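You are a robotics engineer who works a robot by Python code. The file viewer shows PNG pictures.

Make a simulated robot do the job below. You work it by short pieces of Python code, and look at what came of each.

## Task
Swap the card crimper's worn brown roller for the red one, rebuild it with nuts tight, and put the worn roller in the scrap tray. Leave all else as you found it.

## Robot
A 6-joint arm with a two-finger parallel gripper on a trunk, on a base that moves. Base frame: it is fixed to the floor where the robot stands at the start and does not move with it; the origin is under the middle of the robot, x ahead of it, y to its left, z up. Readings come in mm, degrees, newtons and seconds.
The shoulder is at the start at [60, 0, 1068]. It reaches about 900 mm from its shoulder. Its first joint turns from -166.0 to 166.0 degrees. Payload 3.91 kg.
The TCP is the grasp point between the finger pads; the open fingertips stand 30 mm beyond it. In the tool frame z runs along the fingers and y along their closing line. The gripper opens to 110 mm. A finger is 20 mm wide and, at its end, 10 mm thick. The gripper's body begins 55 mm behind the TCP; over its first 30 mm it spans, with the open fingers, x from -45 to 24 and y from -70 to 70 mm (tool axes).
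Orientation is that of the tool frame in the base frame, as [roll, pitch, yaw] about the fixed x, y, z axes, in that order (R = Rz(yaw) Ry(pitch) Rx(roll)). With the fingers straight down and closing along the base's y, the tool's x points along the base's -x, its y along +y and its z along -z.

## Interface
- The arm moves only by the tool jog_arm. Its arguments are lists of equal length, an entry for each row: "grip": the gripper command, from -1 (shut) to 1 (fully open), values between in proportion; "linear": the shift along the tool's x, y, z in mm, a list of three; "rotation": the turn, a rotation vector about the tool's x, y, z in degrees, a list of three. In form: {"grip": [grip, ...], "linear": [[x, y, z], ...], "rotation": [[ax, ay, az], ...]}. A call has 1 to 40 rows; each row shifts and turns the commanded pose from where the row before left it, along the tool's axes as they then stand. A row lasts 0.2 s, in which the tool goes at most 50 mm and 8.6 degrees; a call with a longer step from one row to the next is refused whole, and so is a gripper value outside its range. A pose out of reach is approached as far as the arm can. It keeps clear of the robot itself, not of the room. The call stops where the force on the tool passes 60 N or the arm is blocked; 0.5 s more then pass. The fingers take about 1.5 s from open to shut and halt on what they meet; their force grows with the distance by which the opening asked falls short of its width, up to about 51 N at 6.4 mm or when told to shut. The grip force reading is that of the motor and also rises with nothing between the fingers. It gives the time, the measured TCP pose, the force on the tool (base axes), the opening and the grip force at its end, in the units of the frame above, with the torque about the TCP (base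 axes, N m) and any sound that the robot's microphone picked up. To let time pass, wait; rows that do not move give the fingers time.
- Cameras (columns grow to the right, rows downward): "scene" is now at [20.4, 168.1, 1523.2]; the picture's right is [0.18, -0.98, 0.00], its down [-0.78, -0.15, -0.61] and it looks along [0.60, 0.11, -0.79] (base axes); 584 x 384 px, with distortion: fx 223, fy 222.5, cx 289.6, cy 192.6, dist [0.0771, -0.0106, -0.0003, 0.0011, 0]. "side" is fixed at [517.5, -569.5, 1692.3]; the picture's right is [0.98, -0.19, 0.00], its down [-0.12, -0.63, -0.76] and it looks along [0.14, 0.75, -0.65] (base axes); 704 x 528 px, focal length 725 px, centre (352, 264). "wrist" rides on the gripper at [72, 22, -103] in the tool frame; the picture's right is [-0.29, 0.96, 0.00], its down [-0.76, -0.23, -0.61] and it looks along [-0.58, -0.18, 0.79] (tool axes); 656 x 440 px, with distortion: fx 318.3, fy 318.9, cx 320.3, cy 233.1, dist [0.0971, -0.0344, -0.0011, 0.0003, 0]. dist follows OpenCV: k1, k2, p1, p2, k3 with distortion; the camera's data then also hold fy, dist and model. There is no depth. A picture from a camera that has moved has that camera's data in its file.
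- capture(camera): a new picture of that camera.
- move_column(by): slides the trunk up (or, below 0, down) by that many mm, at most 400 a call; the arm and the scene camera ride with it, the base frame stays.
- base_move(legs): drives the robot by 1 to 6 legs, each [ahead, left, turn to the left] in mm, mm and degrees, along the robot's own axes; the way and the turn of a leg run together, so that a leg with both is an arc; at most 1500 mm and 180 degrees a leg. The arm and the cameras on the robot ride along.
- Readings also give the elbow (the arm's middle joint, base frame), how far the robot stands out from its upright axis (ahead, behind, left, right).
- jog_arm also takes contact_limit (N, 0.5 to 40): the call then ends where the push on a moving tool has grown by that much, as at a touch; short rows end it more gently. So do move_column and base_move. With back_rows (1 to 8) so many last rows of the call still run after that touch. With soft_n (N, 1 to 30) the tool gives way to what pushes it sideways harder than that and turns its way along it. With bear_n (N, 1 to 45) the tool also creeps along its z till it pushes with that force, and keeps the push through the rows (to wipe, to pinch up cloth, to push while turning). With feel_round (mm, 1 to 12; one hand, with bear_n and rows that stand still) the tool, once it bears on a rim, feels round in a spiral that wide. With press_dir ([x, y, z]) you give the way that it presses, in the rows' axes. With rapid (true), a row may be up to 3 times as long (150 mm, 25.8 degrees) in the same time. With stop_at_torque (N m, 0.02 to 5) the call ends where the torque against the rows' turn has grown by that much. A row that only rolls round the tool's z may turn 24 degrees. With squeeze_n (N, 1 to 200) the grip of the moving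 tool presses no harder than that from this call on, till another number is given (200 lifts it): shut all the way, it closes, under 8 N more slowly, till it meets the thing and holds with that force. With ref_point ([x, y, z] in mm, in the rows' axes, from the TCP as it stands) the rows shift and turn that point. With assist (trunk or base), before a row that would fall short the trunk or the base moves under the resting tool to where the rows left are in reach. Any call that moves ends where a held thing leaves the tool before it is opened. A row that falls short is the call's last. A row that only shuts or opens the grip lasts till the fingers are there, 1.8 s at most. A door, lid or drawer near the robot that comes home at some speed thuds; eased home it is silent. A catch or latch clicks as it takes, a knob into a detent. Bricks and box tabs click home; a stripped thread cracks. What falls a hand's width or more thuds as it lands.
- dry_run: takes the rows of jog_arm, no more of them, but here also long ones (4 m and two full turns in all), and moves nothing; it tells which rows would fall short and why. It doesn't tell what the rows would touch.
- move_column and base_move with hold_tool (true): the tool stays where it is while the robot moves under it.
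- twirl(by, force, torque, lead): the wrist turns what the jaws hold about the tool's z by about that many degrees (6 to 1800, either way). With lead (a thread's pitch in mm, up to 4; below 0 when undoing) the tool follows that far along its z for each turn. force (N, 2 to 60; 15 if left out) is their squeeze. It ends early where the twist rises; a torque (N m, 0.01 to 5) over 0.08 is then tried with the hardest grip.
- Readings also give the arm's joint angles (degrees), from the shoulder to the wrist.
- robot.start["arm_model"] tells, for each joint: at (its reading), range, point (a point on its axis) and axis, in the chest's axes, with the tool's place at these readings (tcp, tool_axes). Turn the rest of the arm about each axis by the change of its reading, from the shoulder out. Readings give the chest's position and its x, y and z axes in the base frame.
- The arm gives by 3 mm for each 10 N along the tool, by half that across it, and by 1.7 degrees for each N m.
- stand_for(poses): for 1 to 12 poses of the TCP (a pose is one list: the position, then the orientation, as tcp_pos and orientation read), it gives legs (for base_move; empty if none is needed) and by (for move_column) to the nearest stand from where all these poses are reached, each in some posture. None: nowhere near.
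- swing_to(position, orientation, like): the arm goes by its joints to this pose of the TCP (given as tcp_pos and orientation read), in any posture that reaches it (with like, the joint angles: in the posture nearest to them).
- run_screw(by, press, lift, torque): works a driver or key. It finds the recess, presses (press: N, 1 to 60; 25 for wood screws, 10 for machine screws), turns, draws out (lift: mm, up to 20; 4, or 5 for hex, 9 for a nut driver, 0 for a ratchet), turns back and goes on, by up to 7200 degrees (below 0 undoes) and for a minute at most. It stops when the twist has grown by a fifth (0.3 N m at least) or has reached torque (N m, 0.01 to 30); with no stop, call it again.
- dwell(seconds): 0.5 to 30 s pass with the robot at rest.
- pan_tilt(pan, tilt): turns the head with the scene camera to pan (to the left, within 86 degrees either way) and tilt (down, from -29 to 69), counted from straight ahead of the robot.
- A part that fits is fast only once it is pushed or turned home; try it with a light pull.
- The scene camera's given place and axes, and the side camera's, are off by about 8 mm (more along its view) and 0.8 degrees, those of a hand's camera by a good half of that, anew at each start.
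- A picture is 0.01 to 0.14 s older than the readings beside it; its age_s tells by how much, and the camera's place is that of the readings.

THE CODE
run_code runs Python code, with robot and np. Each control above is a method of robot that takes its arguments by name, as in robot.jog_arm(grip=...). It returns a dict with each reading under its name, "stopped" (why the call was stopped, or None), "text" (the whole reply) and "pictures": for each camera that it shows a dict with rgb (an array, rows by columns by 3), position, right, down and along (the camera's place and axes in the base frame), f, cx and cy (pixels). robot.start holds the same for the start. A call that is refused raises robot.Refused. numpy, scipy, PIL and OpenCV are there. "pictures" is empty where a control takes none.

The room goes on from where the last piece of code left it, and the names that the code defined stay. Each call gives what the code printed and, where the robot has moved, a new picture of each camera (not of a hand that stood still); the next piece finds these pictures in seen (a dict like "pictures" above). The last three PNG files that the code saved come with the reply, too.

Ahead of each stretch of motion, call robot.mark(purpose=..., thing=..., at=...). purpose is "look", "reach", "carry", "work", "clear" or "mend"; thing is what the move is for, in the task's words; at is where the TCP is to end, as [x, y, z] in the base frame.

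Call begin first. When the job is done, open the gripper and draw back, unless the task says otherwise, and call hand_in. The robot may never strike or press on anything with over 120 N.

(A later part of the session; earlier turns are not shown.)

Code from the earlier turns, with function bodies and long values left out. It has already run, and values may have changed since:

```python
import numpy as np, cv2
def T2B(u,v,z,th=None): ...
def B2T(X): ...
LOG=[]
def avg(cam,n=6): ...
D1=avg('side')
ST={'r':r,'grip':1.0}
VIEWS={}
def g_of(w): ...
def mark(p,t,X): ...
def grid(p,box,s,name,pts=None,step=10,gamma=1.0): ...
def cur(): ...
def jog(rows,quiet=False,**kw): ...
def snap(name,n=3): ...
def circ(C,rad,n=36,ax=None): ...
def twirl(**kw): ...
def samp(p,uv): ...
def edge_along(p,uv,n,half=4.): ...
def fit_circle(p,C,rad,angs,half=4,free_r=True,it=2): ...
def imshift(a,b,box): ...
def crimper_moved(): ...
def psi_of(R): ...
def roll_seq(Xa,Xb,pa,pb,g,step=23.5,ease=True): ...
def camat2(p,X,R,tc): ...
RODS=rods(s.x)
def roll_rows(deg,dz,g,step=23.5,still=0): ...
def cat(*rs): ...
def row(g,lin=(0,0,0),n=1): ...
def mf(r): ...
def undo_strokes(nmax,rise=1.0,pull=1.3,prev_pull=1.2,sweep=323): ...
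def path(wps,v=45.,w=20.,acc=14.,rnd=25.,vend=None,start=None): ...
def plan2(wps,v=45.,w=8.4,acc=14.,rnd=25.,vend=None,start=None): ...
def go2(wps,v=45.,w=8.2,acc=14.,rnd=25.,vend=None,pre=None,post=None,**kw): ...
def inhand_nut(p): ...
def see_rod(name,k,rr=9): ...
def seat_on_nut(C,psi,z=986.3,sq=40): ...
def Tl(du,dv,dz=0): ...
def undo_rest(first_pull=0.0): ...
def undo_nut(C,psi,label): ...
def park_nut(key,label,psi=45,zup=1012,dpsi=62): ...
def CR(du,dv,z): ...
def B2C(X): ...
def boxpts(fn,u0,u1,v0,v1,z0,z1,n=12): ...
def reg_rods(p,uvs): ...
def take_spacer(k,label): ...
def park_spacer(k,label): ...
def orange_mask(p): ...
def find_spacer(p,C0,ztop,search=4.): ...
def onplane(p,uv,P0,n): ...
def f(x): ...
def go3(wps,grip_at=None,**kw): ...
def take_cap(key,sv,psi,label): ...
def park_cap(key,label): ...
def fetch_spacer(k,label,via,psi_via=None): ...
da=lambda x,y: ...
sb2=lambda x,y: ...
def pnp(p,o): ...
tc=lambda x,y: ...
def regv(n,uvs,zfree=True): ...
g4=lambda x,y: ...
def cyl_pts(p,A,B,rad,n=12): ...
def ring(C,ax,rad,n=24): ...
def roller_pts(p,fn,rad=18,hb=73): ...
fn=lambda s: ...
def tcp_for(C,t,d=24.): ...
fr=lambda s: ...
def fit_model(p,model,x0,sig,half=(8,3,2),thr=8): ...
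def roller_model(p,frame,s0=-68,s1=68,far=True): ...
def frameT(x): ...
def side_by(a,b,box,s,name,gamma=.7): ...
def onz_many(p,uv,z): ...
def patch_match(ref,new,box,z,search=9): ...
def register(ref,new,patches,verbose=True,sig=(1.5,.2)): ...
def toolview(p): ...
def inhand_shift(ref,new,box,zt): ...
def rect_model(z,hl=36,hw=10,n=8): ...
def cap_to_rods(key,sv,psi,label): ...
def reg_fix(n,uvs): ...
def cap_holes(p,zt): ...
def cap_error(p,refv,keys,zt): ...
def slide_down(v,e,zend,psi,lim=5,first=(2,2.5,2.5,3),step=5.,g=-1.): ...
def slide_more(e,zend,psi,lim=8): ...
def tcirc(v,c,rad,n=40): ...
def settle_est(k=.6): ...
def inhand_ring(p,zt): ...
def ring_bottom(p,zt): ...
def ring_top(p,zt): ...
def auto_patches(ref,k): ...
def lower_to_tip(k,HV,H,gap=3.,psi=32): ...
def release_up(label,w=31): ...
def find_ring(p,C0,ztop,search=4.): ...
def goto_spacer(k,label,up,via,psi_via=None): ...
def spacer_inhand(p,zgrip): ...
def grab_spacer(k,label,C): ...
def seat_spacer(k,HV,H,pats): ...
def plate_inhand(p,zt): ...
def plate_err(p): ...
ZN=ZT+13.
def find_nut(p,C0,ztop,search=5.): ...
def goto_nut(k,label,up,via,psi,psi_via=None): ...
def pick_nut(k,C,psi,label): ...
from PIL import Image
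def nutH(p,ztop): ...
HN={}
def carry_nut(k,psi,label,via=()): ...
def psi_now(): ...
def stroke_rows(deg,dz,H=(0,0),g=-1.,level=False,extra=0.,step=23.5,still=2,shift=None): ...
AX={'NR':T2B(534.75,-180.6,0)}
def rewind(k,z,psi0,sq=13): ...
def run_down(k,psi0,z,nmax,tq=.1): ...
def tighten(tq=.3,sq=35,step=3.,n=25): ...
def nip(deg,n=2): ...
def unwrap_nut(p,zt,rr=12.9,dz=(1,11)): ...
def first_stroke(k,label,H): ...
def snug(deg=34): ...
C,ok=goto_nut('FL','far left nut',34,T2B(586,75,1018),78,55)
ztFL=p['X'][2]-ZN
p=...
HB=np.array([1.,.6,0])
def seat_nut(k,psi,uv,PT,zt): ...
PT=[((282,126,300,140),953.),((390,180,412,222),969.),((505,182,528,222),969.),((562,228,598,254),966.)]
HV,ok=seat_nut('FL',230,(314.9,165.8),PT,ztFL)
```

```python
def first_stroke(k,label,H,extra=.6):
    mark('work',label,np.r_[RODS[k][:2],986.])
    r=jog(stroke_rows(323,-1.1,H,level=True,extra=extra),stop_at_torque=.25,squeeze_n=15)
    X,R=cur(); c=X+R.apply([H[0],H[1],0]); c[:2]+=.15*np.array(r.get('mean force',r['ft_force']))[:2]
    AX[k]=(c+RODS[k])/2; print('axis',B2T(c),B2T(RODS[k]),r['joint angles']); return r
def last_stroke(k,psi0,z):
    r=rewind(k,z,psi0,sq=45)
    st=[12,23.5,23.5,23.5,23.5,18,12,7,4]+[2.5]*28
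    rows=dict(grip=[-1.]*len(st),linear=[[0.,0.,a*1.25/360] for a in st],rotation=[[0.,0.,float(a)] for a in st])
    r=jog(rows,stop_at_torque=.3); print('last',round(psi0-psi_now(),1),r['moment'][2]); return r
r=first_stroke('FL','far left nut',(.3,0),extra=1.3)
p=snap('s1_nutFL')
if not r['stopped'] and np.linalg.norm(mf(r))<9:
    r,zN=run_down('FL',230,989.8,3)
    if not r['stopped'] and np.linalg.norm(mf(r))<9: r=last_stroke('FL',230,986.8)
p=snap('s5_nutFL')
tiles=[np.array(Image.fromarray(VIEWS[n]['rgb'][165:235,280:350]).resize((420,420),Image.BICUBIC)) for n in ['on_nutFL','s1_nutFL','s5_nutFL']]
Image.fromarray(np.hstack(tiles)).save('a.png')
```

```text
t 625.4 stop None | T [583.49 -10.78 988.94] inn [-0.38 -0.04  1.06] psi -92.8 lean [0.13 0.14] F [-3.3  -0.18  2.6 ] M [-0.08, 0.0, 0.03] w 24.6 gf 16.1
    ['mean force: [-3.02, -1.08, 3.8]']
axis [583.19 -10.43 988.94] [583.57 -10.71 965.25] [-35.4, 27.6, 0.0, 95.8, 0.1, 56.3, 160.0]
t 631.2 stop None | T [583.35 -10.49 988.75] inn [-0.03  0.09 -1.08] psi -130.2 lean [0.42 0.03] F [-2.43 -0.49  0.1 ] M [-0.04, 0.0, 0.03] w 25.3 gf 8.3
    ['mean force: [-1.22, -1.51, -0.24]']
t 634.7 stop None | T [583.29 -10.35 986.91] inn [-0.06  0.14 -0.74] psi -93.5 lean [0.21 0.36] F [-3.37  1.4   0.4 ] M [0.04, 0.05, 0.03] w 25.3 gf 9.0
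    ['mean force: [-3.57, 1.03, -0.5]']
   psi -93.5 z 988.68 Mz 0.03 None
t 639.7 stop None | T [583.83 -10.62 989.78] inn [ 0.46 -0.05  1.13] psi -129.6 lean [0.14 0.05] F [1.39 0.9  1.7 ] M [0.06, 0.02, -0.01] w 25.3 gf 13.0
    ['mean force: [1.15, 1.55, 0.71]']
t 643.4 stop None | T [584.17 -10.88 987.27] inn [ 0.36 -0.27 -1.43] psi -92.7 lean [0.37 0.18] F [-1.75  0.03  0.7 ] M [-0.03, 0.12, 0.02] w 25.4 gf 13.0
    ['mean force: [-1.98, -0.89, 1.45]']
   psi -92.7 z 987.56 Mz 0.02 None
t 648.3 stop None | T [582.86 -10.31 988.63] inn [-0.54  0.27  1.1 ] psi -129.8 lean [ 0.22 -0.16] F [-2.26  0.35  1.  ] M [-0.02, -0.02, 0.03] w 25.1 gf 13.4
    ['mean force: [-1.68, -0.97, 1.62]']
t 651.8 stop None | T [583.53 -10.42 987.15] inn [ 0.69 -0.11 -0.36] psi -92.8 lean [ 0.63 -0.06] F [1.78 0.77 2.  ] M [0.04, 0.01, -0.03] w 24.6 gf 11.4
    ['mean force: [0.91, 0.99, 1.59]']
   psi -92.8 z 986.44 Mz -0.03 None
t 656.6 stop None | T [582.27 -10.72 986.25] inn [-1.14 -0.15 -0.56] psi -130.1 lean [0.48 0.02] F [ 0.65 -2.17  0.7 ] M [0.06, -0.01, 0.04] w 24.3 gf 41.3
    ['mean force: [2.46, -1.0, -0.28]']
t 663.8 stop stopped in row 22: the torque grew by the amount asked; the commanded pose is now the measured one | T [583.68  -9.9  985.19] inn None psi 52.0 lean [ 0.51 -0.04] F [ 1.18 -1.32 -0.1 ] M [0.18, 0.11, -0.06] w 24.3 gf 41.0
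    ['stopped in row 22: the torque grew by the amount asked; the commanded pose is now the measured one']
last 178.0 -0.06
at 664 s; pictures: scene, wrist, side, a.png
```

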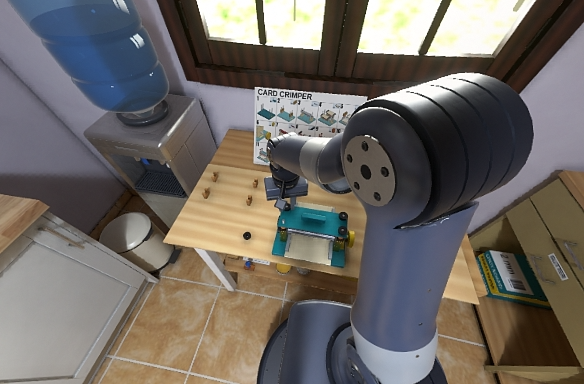

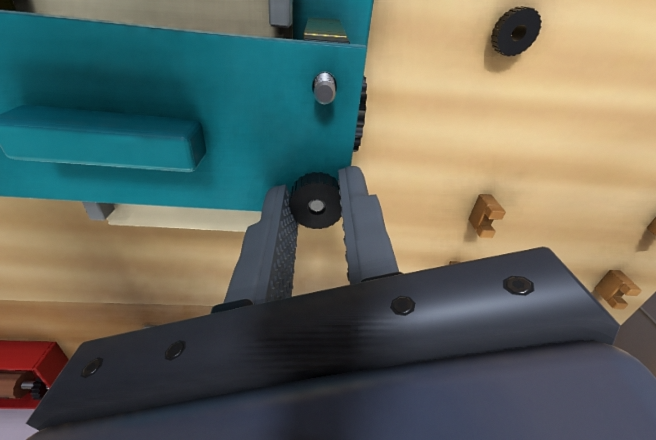

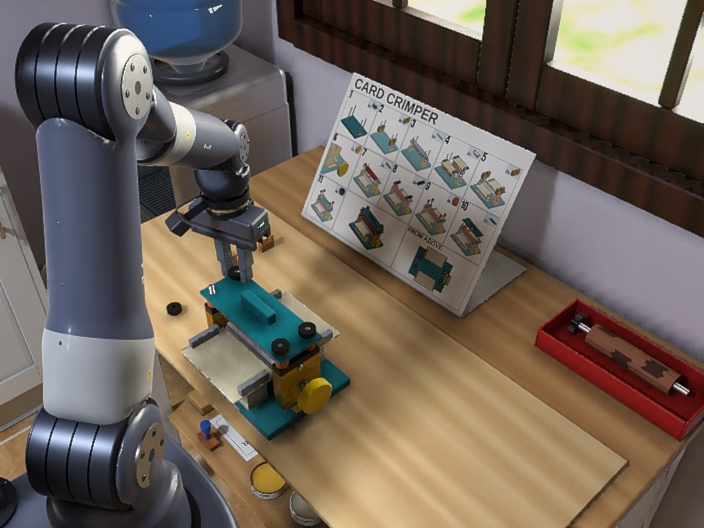

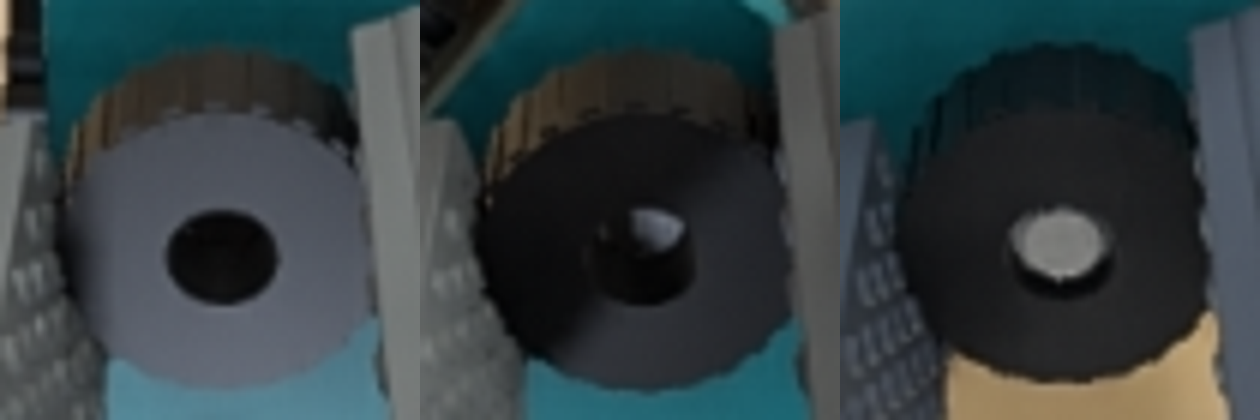

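```python
r=nip(10,3)
p=snap('t_nutFL',5)
tiles=[np.array(Image.fromarray(VIEWS[n]['rgb'][165:235,280:350]).resize((490,490),Image.BICUBIC)) for n in ['s5_nutFL','t_nutFL']]
im=np.hstack(tiles).astype(float); Image.fromarray(np.clip(255*(im/110.)**.8,0,255).astype(np.uint8)).save('a.png')
```

```text
t 664.6 stop None | T [583.3   -9.69 986.04] inn [-0.38  0.21  0.85] psi 43.3 lean [ 0.49 -0.18] F [ 2.68 -2.5   0.2 ] M [-0.06, -0.04, 0.41] w 24.3 gf 41.0
nip 8.8 Mz 0.41
at 665 s; pictures: scene, wrist, side, a.png
```

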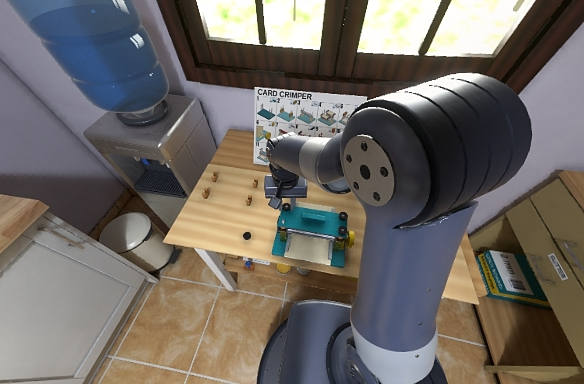

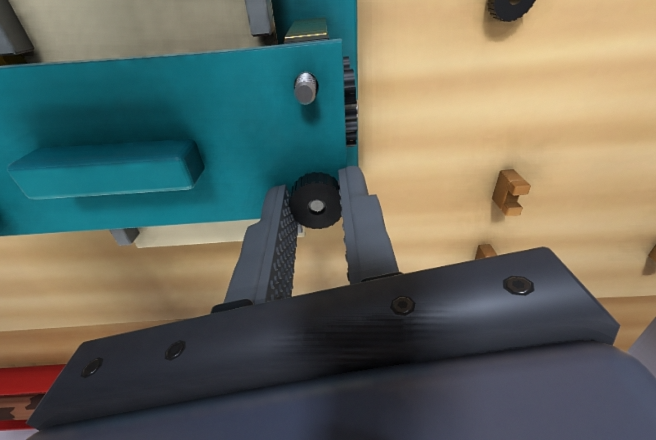

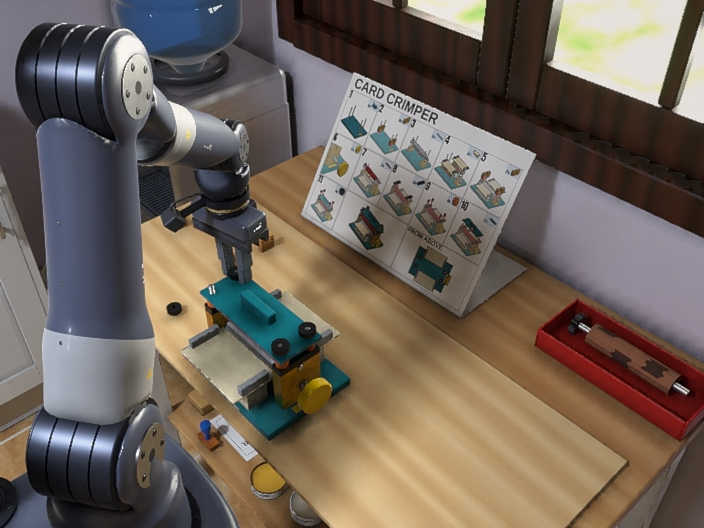

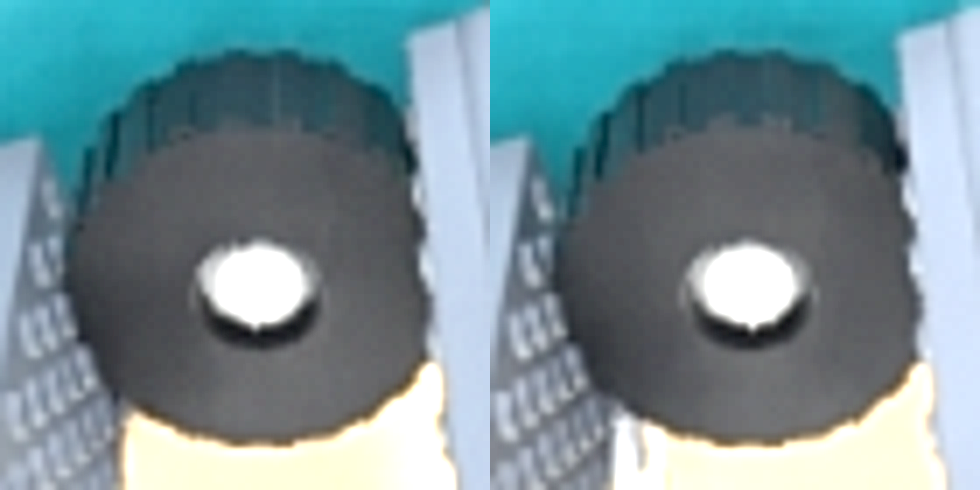

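```python
r=release_up('far left nut',38)
C,ok=goto_nut('NL','near left nut',34,T2B(540,80,1018),80,68); print(ok)
```

```text
t 667.8 stop None | T [526.01 114.33 889.73] inn [ 0.71 -0.62  0.59] psi 80.3 lean [0.09 0.14] F [-0.11 -1.11  0.1 ] M [0.02, -0.01, -0.02] w 38.2 gf 0.0
nut [526.11 114.6  840.3 ] [525.4  114.86 863.22] 12.8719793840734 0.14516924927417296 17.338918343659
True
at 668 s; pictures: scene, wrist, side, b.png
```

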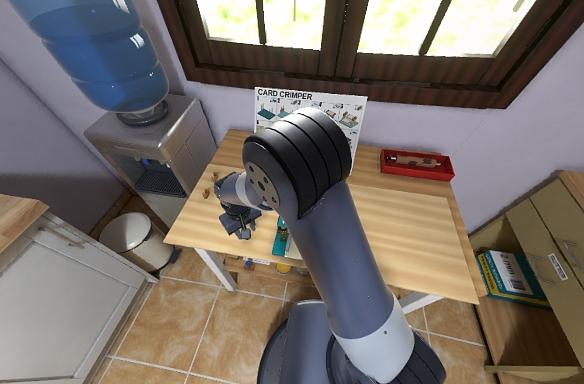

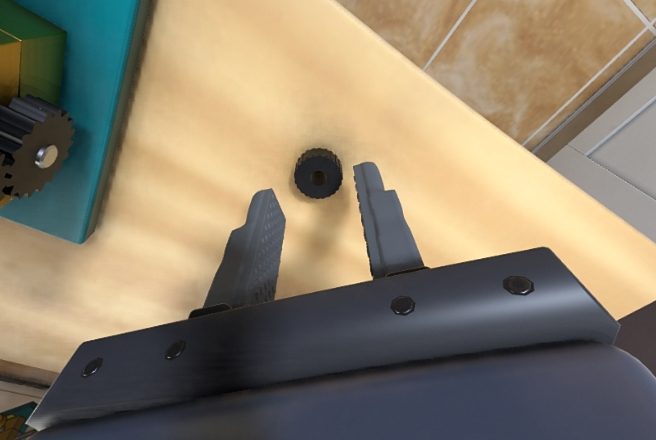

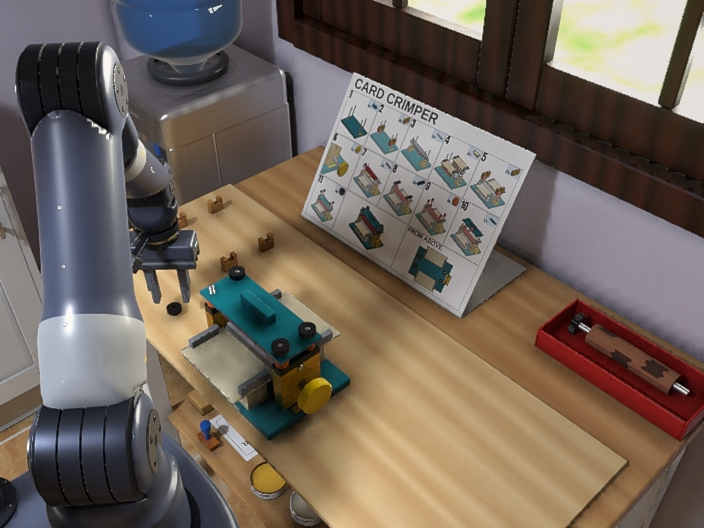

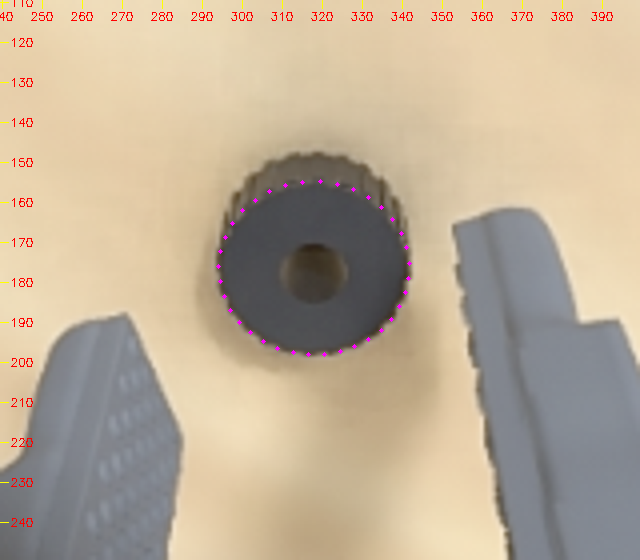

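```python
p=pick_nut('NL',C,80,'near left nut')
ztNL=p['X'][2]-ZN; HN['NL']=nutH(p,ztNL)+HB; print(HN['NL'],ST['r']['width'])
if 24<ST['r']['width']<26 and np.abs(HN['NL'][:2]).max()<3.2:
    p=carry_nut('NL',233,'near left nut',via=[(T2B(528,100,1035),163,None)])
    print(nutH(p,ztNL))
```

```text
t 668.8 stop None | T [525.48 114.22 861.46] inn [-1.25 -0.77  1.31] psi 79.9 lean [0.05 0.01] F [-0.22  0.02  0.6 ] M [-0.01, 0.02, -0.03] w 38.2 gf 0.1
t 670.0 stop None | T [525.51 113.7  861.67] inn [ 0.07 -1.34  0.56] psi 79.8 lean [ 0.02 -0.06] F [ 0.41  0.1  -0.8 ] M [-0.01, -0.01, 0.0] w 24.9 gf 18.6
    ['mean force: [-0.1, -0.09, -0.11]']
[-2.    0.11 34.37] 24.9
t 675.1 stop None | T [ 537.17   -9.63 1027.43] inn [-0.16  0.1  -0.21] psi -126.9 lean [ 0.14 -0.21] F [ 0.29 -0.3   0.  ] M [-0.03, 0.02, 0.02] w 24.9 gf 18.0
[-39.9, 19.1, 0.0, 99.9, -0.2, 61.0, -161.3]
pred [318.83 169.9 ] blob [317.48 167.2 ]
[-2.95 -0.53 34.37]
at 675 s; pictures: scene, wrist, side, b.png
```

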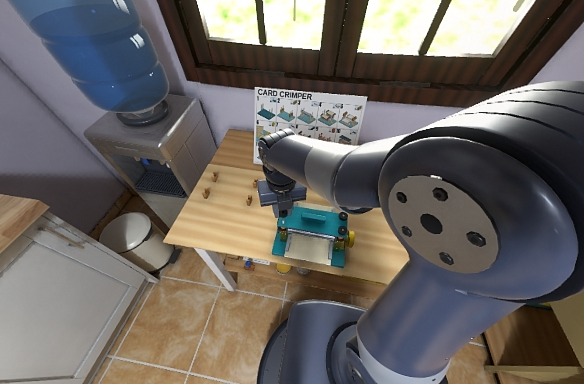

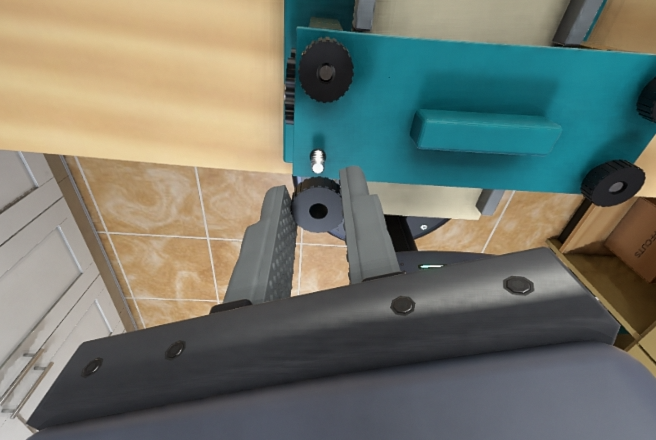

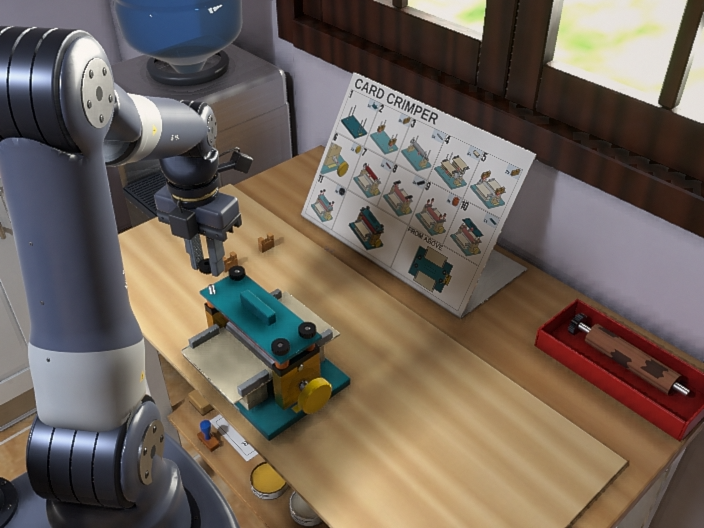

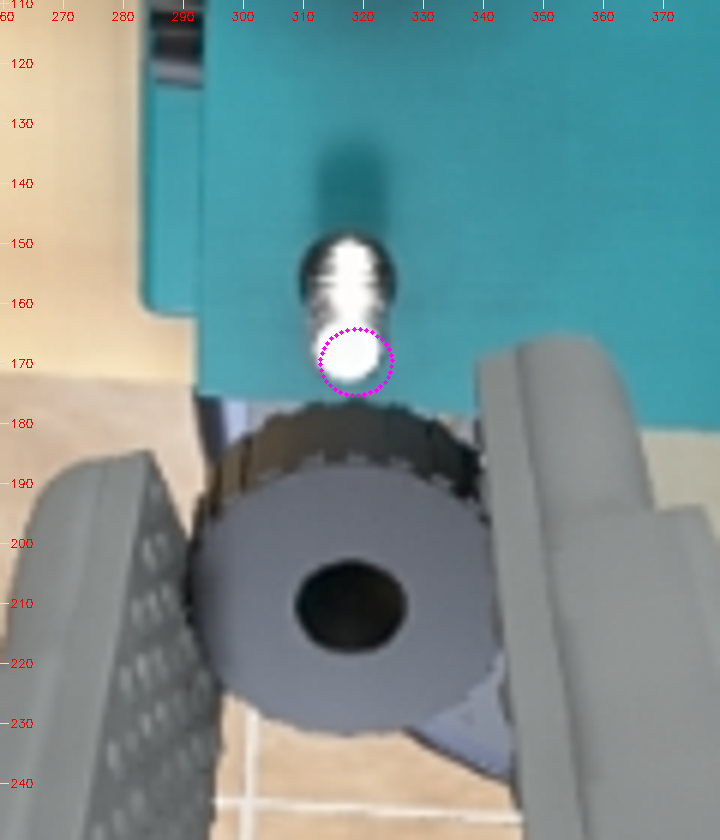

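```python
ztNL=21.
PT=[((306,54,346,94),966.),((408,110,432,150),969.),((542,116,566,156),969.),((596,172,636,200),966.),((290,20,308,36),953.)]
HV,ok=seat_nut('NL',233,(317.4,168.0),PT,ztNL); print(ok,HN['NL'])
```

```text
hov_nutNL [-0.83 -0.82  0.42] [-0.03  0.01  0.  ] 0.08688959947525632
t 676.4 stop None | T [ 537.32  -10.02 1001.73] inn [ 0.53 -0.46 -1.96] psi -127.0 lean [-0.04  0.13] F [-0.73 -0.6  -0.3 ] M [0.01, 0.02, 0.01] w 24.9 gf 18.4
reg [-0.45 -0.52 -0.11] [0.21 0.21 0.07] cc [0.82, 0.9, 0.86, 0.39, 0.96] res 0.7025512213576804
E [ 0.24  0.52 -2.36]
t 677.9 stop stopped in row 5: the force on the tool changed by as much as was asked; the commanded pose now lies on the row's line, as far along as the tool got | T [537.97  -8.91 998.58] inn None psi -126.9 lean [-0.06  0.26] F [-0.13  0.55  0.  ] M [-0.04, -0.03, 0.01] w 24.9 gf 18.2
    ["stopped in row 5: the force on the tool changed by as much as was asked; the commanded pose now lies on the row's line, as far along as the tool got"]
reg [ 0.03 -1.03  0.66] [0.12 0.12 0.01] cc [0.83, 0.87, 0.89, 0.27, 0.97] res 0.674893782769118
E [-0.9  -0.09  0.02]
t 695.7 stop None | T [537.9   -9.74 989.29] inn None psi -126.2 lean [0.2  0.51] F [ 1.25 -0.07  6.1 ] M [0.03, -0.06, -0.02] w 24.5 gf 16.9
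    ['mean force: [0.47, -0.4, 4.5]', 'the tool went since the first touch: [0.1, 0.1, -1.4]']
reg [-0.47 -0.37  0.65] [ 0.13  0.13 -0.07] cc [0.89, 0.81, 0.88, 0.12, 0.96] res 1.0401570447771178
E [-0.5  -0.06  9.33]
[-3.87 -0.69 34.  ]
True [-1.72  0.15 34.  ]
at 696 s; pictures: scene, wrist, side, b.png
```

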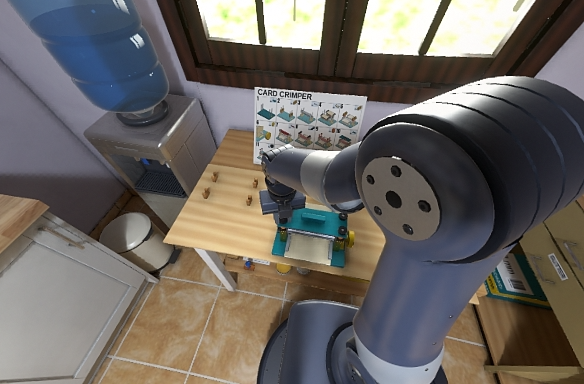

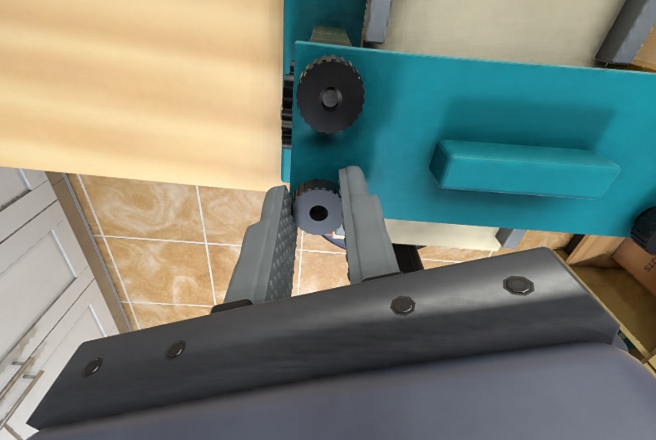

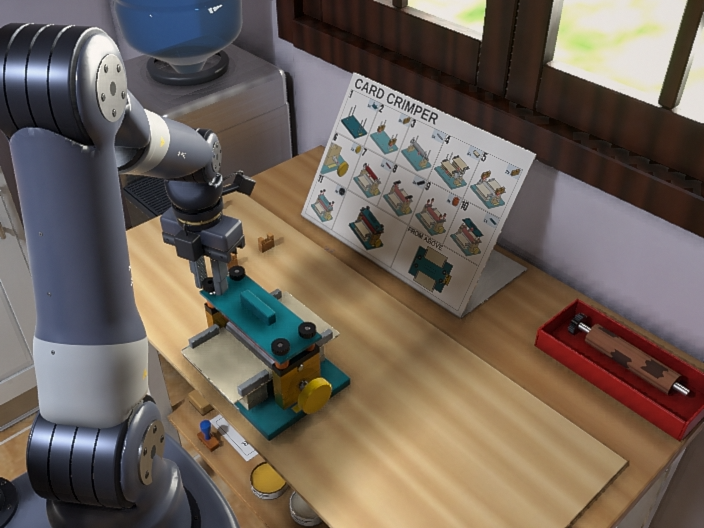

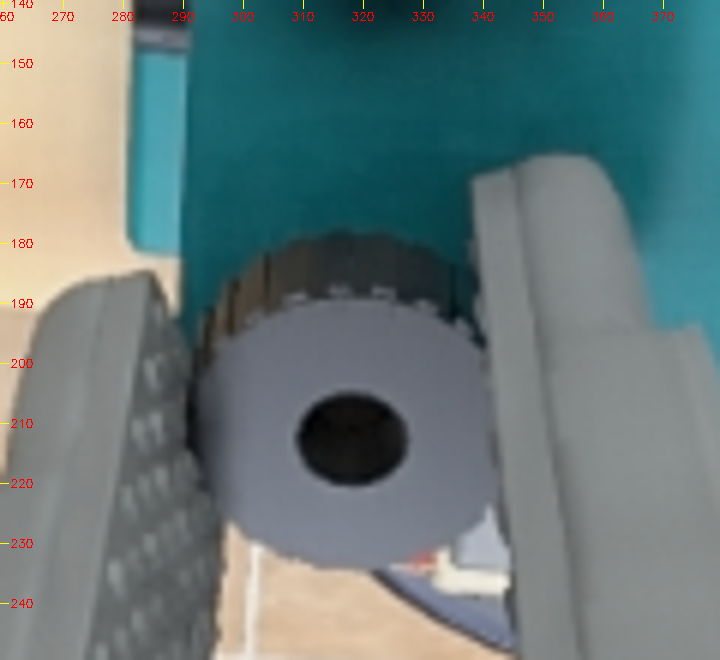

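```python
r=first_stroke('NL','near left nut',(-2.2,-.1),extra=0.)
p=snap('s1_nutNL')
if not r['stopped'] and np.linalg.norm(mf(r))<9:
    r,zN=run_down('NL',233,989.6,3)
    if not r['stopped'] and np.linalg.norm(mf(r))<9: r=last_stroke('NL',233,986.8)
p=snap('s5_nutNL')
tiles=[np.array(Image.fromarray(VIEWS[n]['rgb'][165:235,280:350]).resize((420,420),Image.BICUBIC)) for n in ['on_nutNL','s1_nutNL','s5_nutNL']]
Image.fromarray(np.hstack(tiles)).save('a.png')
```

```text
t 699.4 stop None | T [537.35  -8.56 988.78] inn [ 0.24 -0.1   0.59] psi -89.7 lean [ 0.06 -0.24] F [ 3.55 -1.87  7.1 ] M [0.0, -0.06, 0.03] w 24.5 gf 16.2
    ['mean force: [2.9, 1.05, 6.27]']
axis [536.56 -10.48 988.78] [535.49 -10.54 965.25] [-40.2, 23.3, 0.0, 102.5, -0.2, 54.2, 161.8]
t 704.8 stop None | T [533.06 -10.69 986.76] inn [-2.97 -0.18 -2.84] psi -127.2 lean [-0.08 -0.25] F [-1.52 -0.35  2.8 ] M [-0.04, -0.04, 0.0] w 25.0 gf 8.8
    ['mean force: [-0.63, -1.9, 2.03]']
t 708.3 stop None | T [535.8  -10.56 986.87] inn [2.74 0.13 1.23] psi -90.6 lean [-0.07 -0.21] F [ 3.64 -0.97  3.  ] M [0.07, -0.11, 0.01] w 24.7 gf 13.4
    ['mean force: [4.1, 0.7, 1.42]']
   psi -90.6 z 988.48 Mz 0.01 None
t 713.7 stop None | T [534.31 -10.42 987.57] inn [-1.76  0.09 -0.94] psi -126.6 lean [-0.12 -0.13] F [ 2.13 -1.69 -0.3 ] M [0.07, -0.01, 0.02] w 24.8 gf 12.5
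    ['mean force: [2.77, -0.24, -0.07]']
t 717.2 stop None | T [534.71 -10.2  985.21] inn [ 0.41  0.23 -1.27] psi -90.0 lean [ 0.04 -0.22] F [ 3.74  0.14 -0.5 ] M [0.05, 0.02, 0.02] w 25.0 gf 12.2
    ['mean force: [2.53, 1.82, 0.01]']
   psi -90.0 z 987.36 Mz 0.02 None
t 722.2 stop None | T [534.62 -10.48 988.38] inn [-1.45  0.03  1.05] psi -126.7 lean [-0.37 -0.23] F [-1.36  0.85  0.1 ] M [0.03, 0.03, 0.01] w 25.2 gf 12.7
    ['mean force: [-1.52, -0.69, 0.12]']
t 725.8 stop None | T [534.96 -10.08 987.56] inn [0.36 0.42 0.3 ] psi -89.9 lean [-0.08 -0.08] F [-1.41 -0.18 -0.1 ] M [0.03, -0.01, -0.02] w 25.2 gf 13.2
    ['mean force: [-1.82, -0.58, 0.08]']
   psi -89.9 z 986.24 Mz -0.02 None
t 730.3 stop None | T [537.05  -9.45 986.  ] inn [ 1.05  1.09 -0.82] psi -126.7 lean [-0.02 -0.31] F [0.37 4.37 1.3 ] M [-0.04, -0.03, 0.0] w 24.2 gf 45.0
    ['mean force: [-3.56, 4.09, 1.06]']
t 735.7 stop stopped in row 17: the torque grew by the amount asked; the commanded pose is now the measured one | T [535.47 -10.81 986.4 ] inn None psi 69.3 lean [-0.34  0.04] F [-1.73 -0.69  1.5 ] M [0.0, 0.11, -0.26] w 24.0 gf 42.9
    ['stopped in row 17: the torque grew by the amount asked; the commanded pose is now the measured one']
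last 163.7 -0.26
at 736 s; pictures: scene, wrist, side, a.png
```

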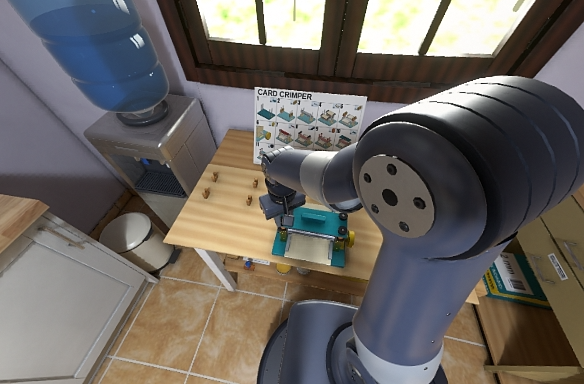

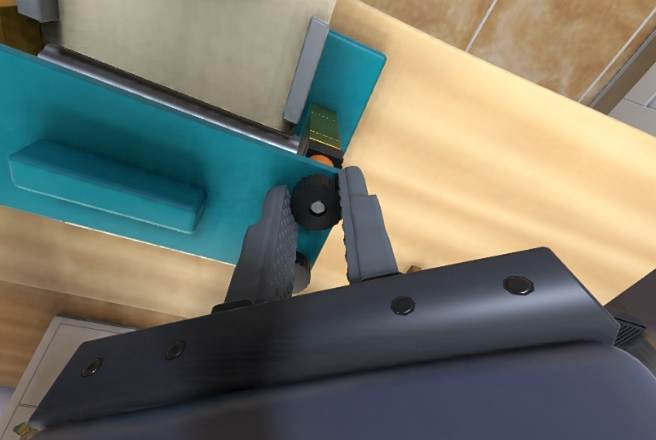

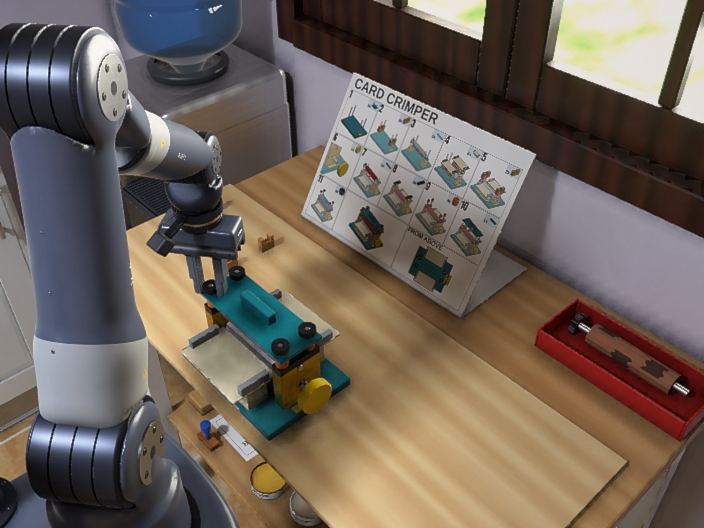

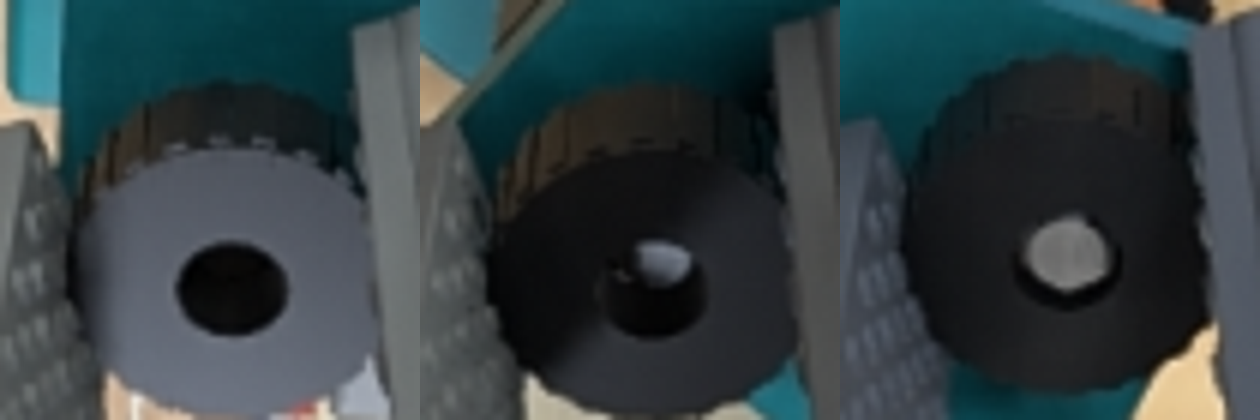

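```python
r=nip(11,3)
p=snap('t_nutNL',5)
tiles=[np.array(Image.fromarray(VIEWS[n]['rgb'][165:235,280:350]).resize((490,490),Image.BICUBIC)) for n in ['s5_nutNL','t_nutNL']]
im=np.hstack(tiles).astype(float); Image.fromarray(np.clip(255*(im/110.)**.8,0,255).astype(np.uint8)).save('a.png')
print([ (i,l) for i,t in enumerate(LOG) for l in t.split('\n') if any(w in l.lower() for w in('sound','crack','thud','click','hear'))])
```

```text
t 736.7 stop None | T [534.66 -10.49 985.94] inn [-0.81  0.32 -0.46] psi 59.5 lean [-0.56  0.  ] F [-2.17 -0.65  1.4 ] M [0.04, 0.01, 0.45] w 24.1 gf 42.5
nip 9.9 Mz 0.45
[]
at 737 s; pictures: scene, wrist, side, a.png
```

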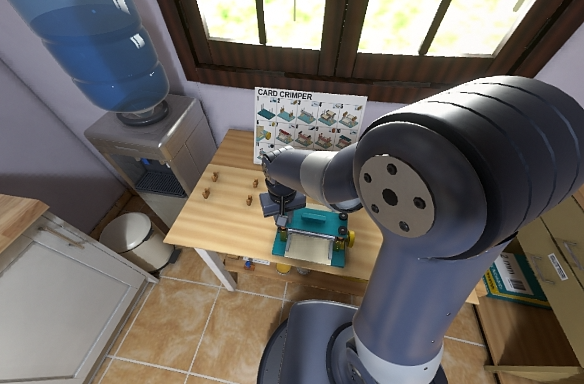

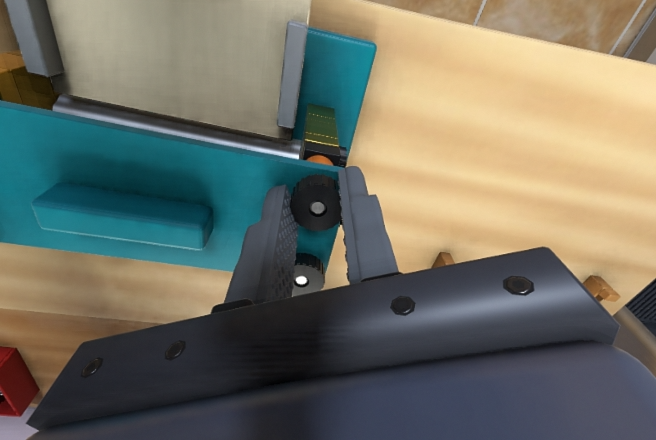

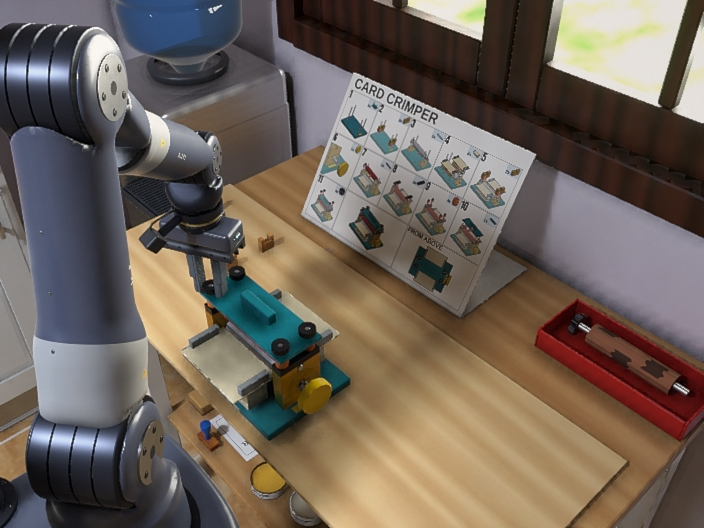

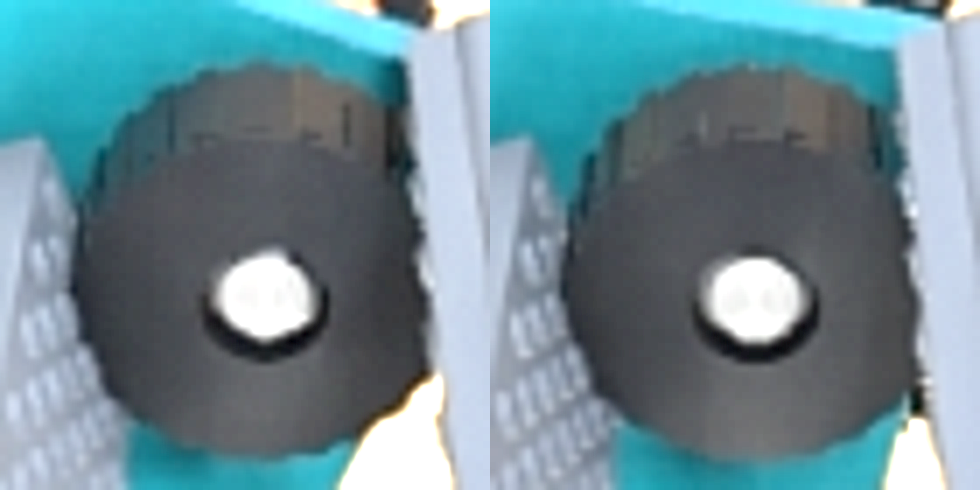

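```python
Xe=T2B(480,0,1135); mark('clear','card crimper',Xe)
r=jog(row(g_of(38)),quiet=True)
X0=cur()[0]
r=go2([(X0+[0,0,50],None,None),(Xe,45,1.)],rnd=30,vend=8,post=row(1.,n=2))
ps=avg('side',6); pw=snap('final',5); psn=avg('scene',6)
A=D1['rgb'] if isinstance(D1,dict) else D1
up=lambda I,b,s:np.array(Image.fromarray(np.asarray(I).astype(np.uint8)[b[1]:b[3],b[0]:b[2]]).resize(((b[2]-b[0])*s,(b[3]-b[1])*s),Image.BICUBIC))
Image.fromarray(np.hstack([up(A,(165,255,365,450),4),up(ps['rgb'],(165,255,365,450),4)])).save('a.png')
Image.fromarray(np.hstack([np.asarray(A).astype(np.uint8),np.asarray(ps['rgb']).astype(np.uint8)])).save('b.png')
```

```text
t 740.0 stop None | T [ 479.01   -0.13 1133.9 ] inn [-1.37 -0.19 -1.51] psi 45.3 lean [0.21 0.03] F [-0.69 -0.16  0.3 ] M [0.03, 0.02, 0.0] w 109.9 gf 0.0
    ['mean force: [-0.14, -0.12, 0.05]']
at 740 s; pictures: scene, wrist, side, a.png, b.png
```

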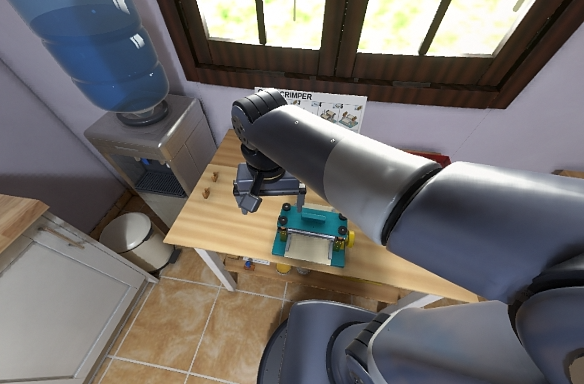

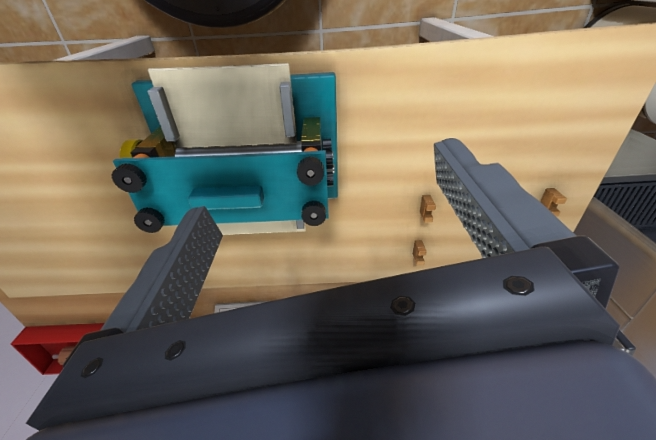

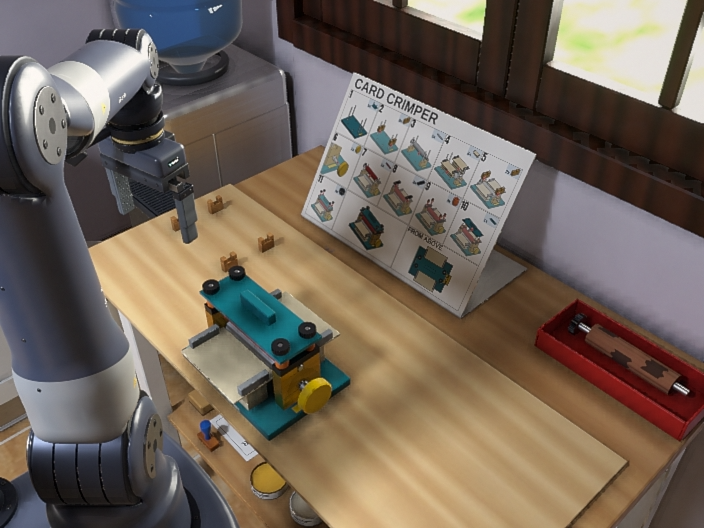

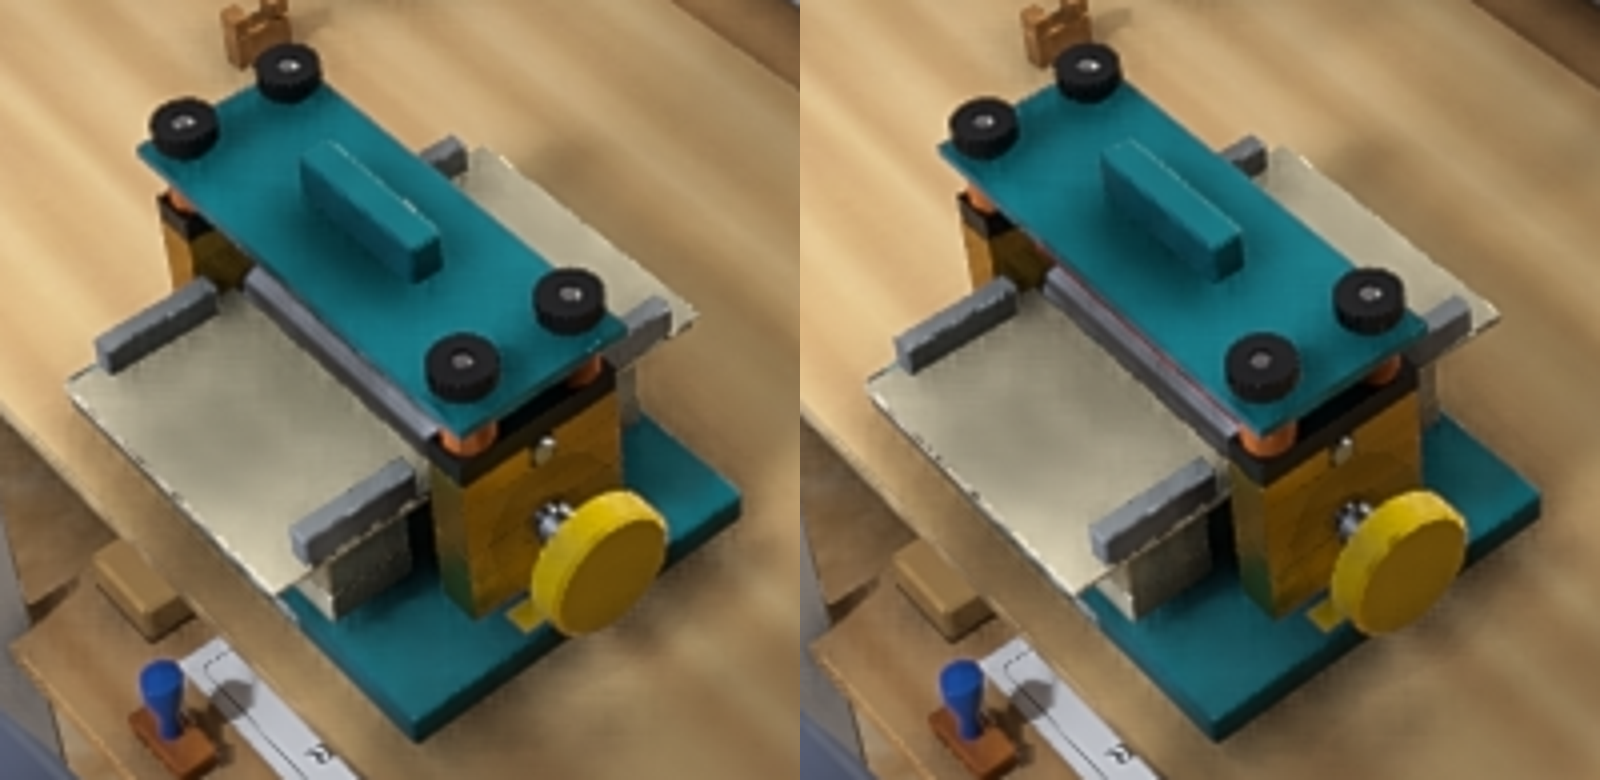

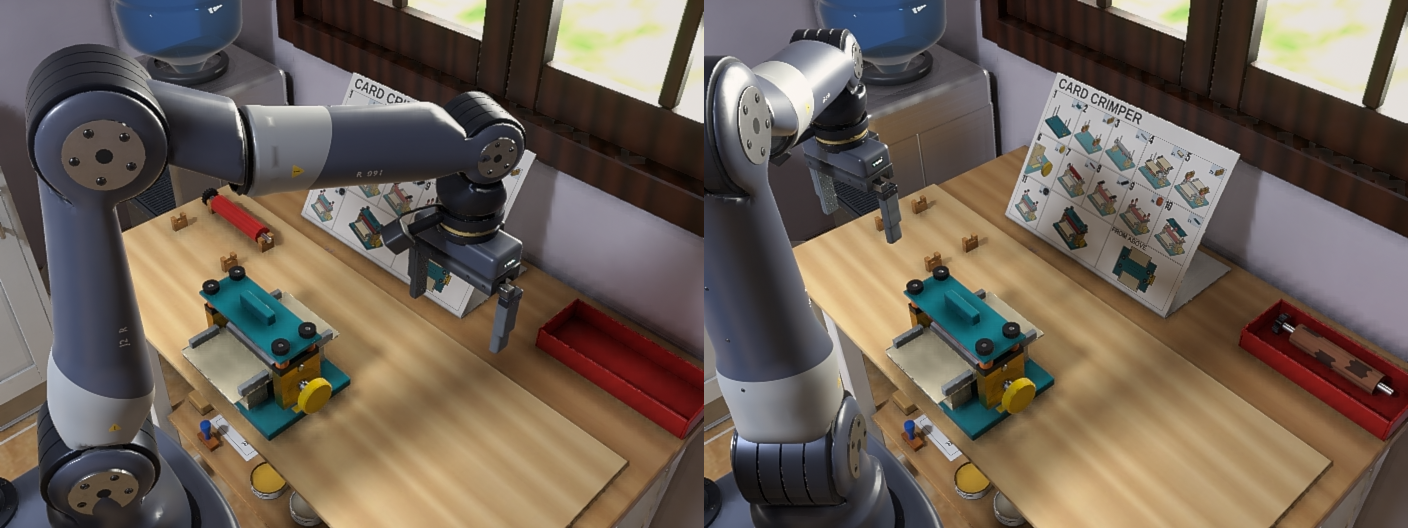

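Request:
hand_in()

```text
Handed in.
```

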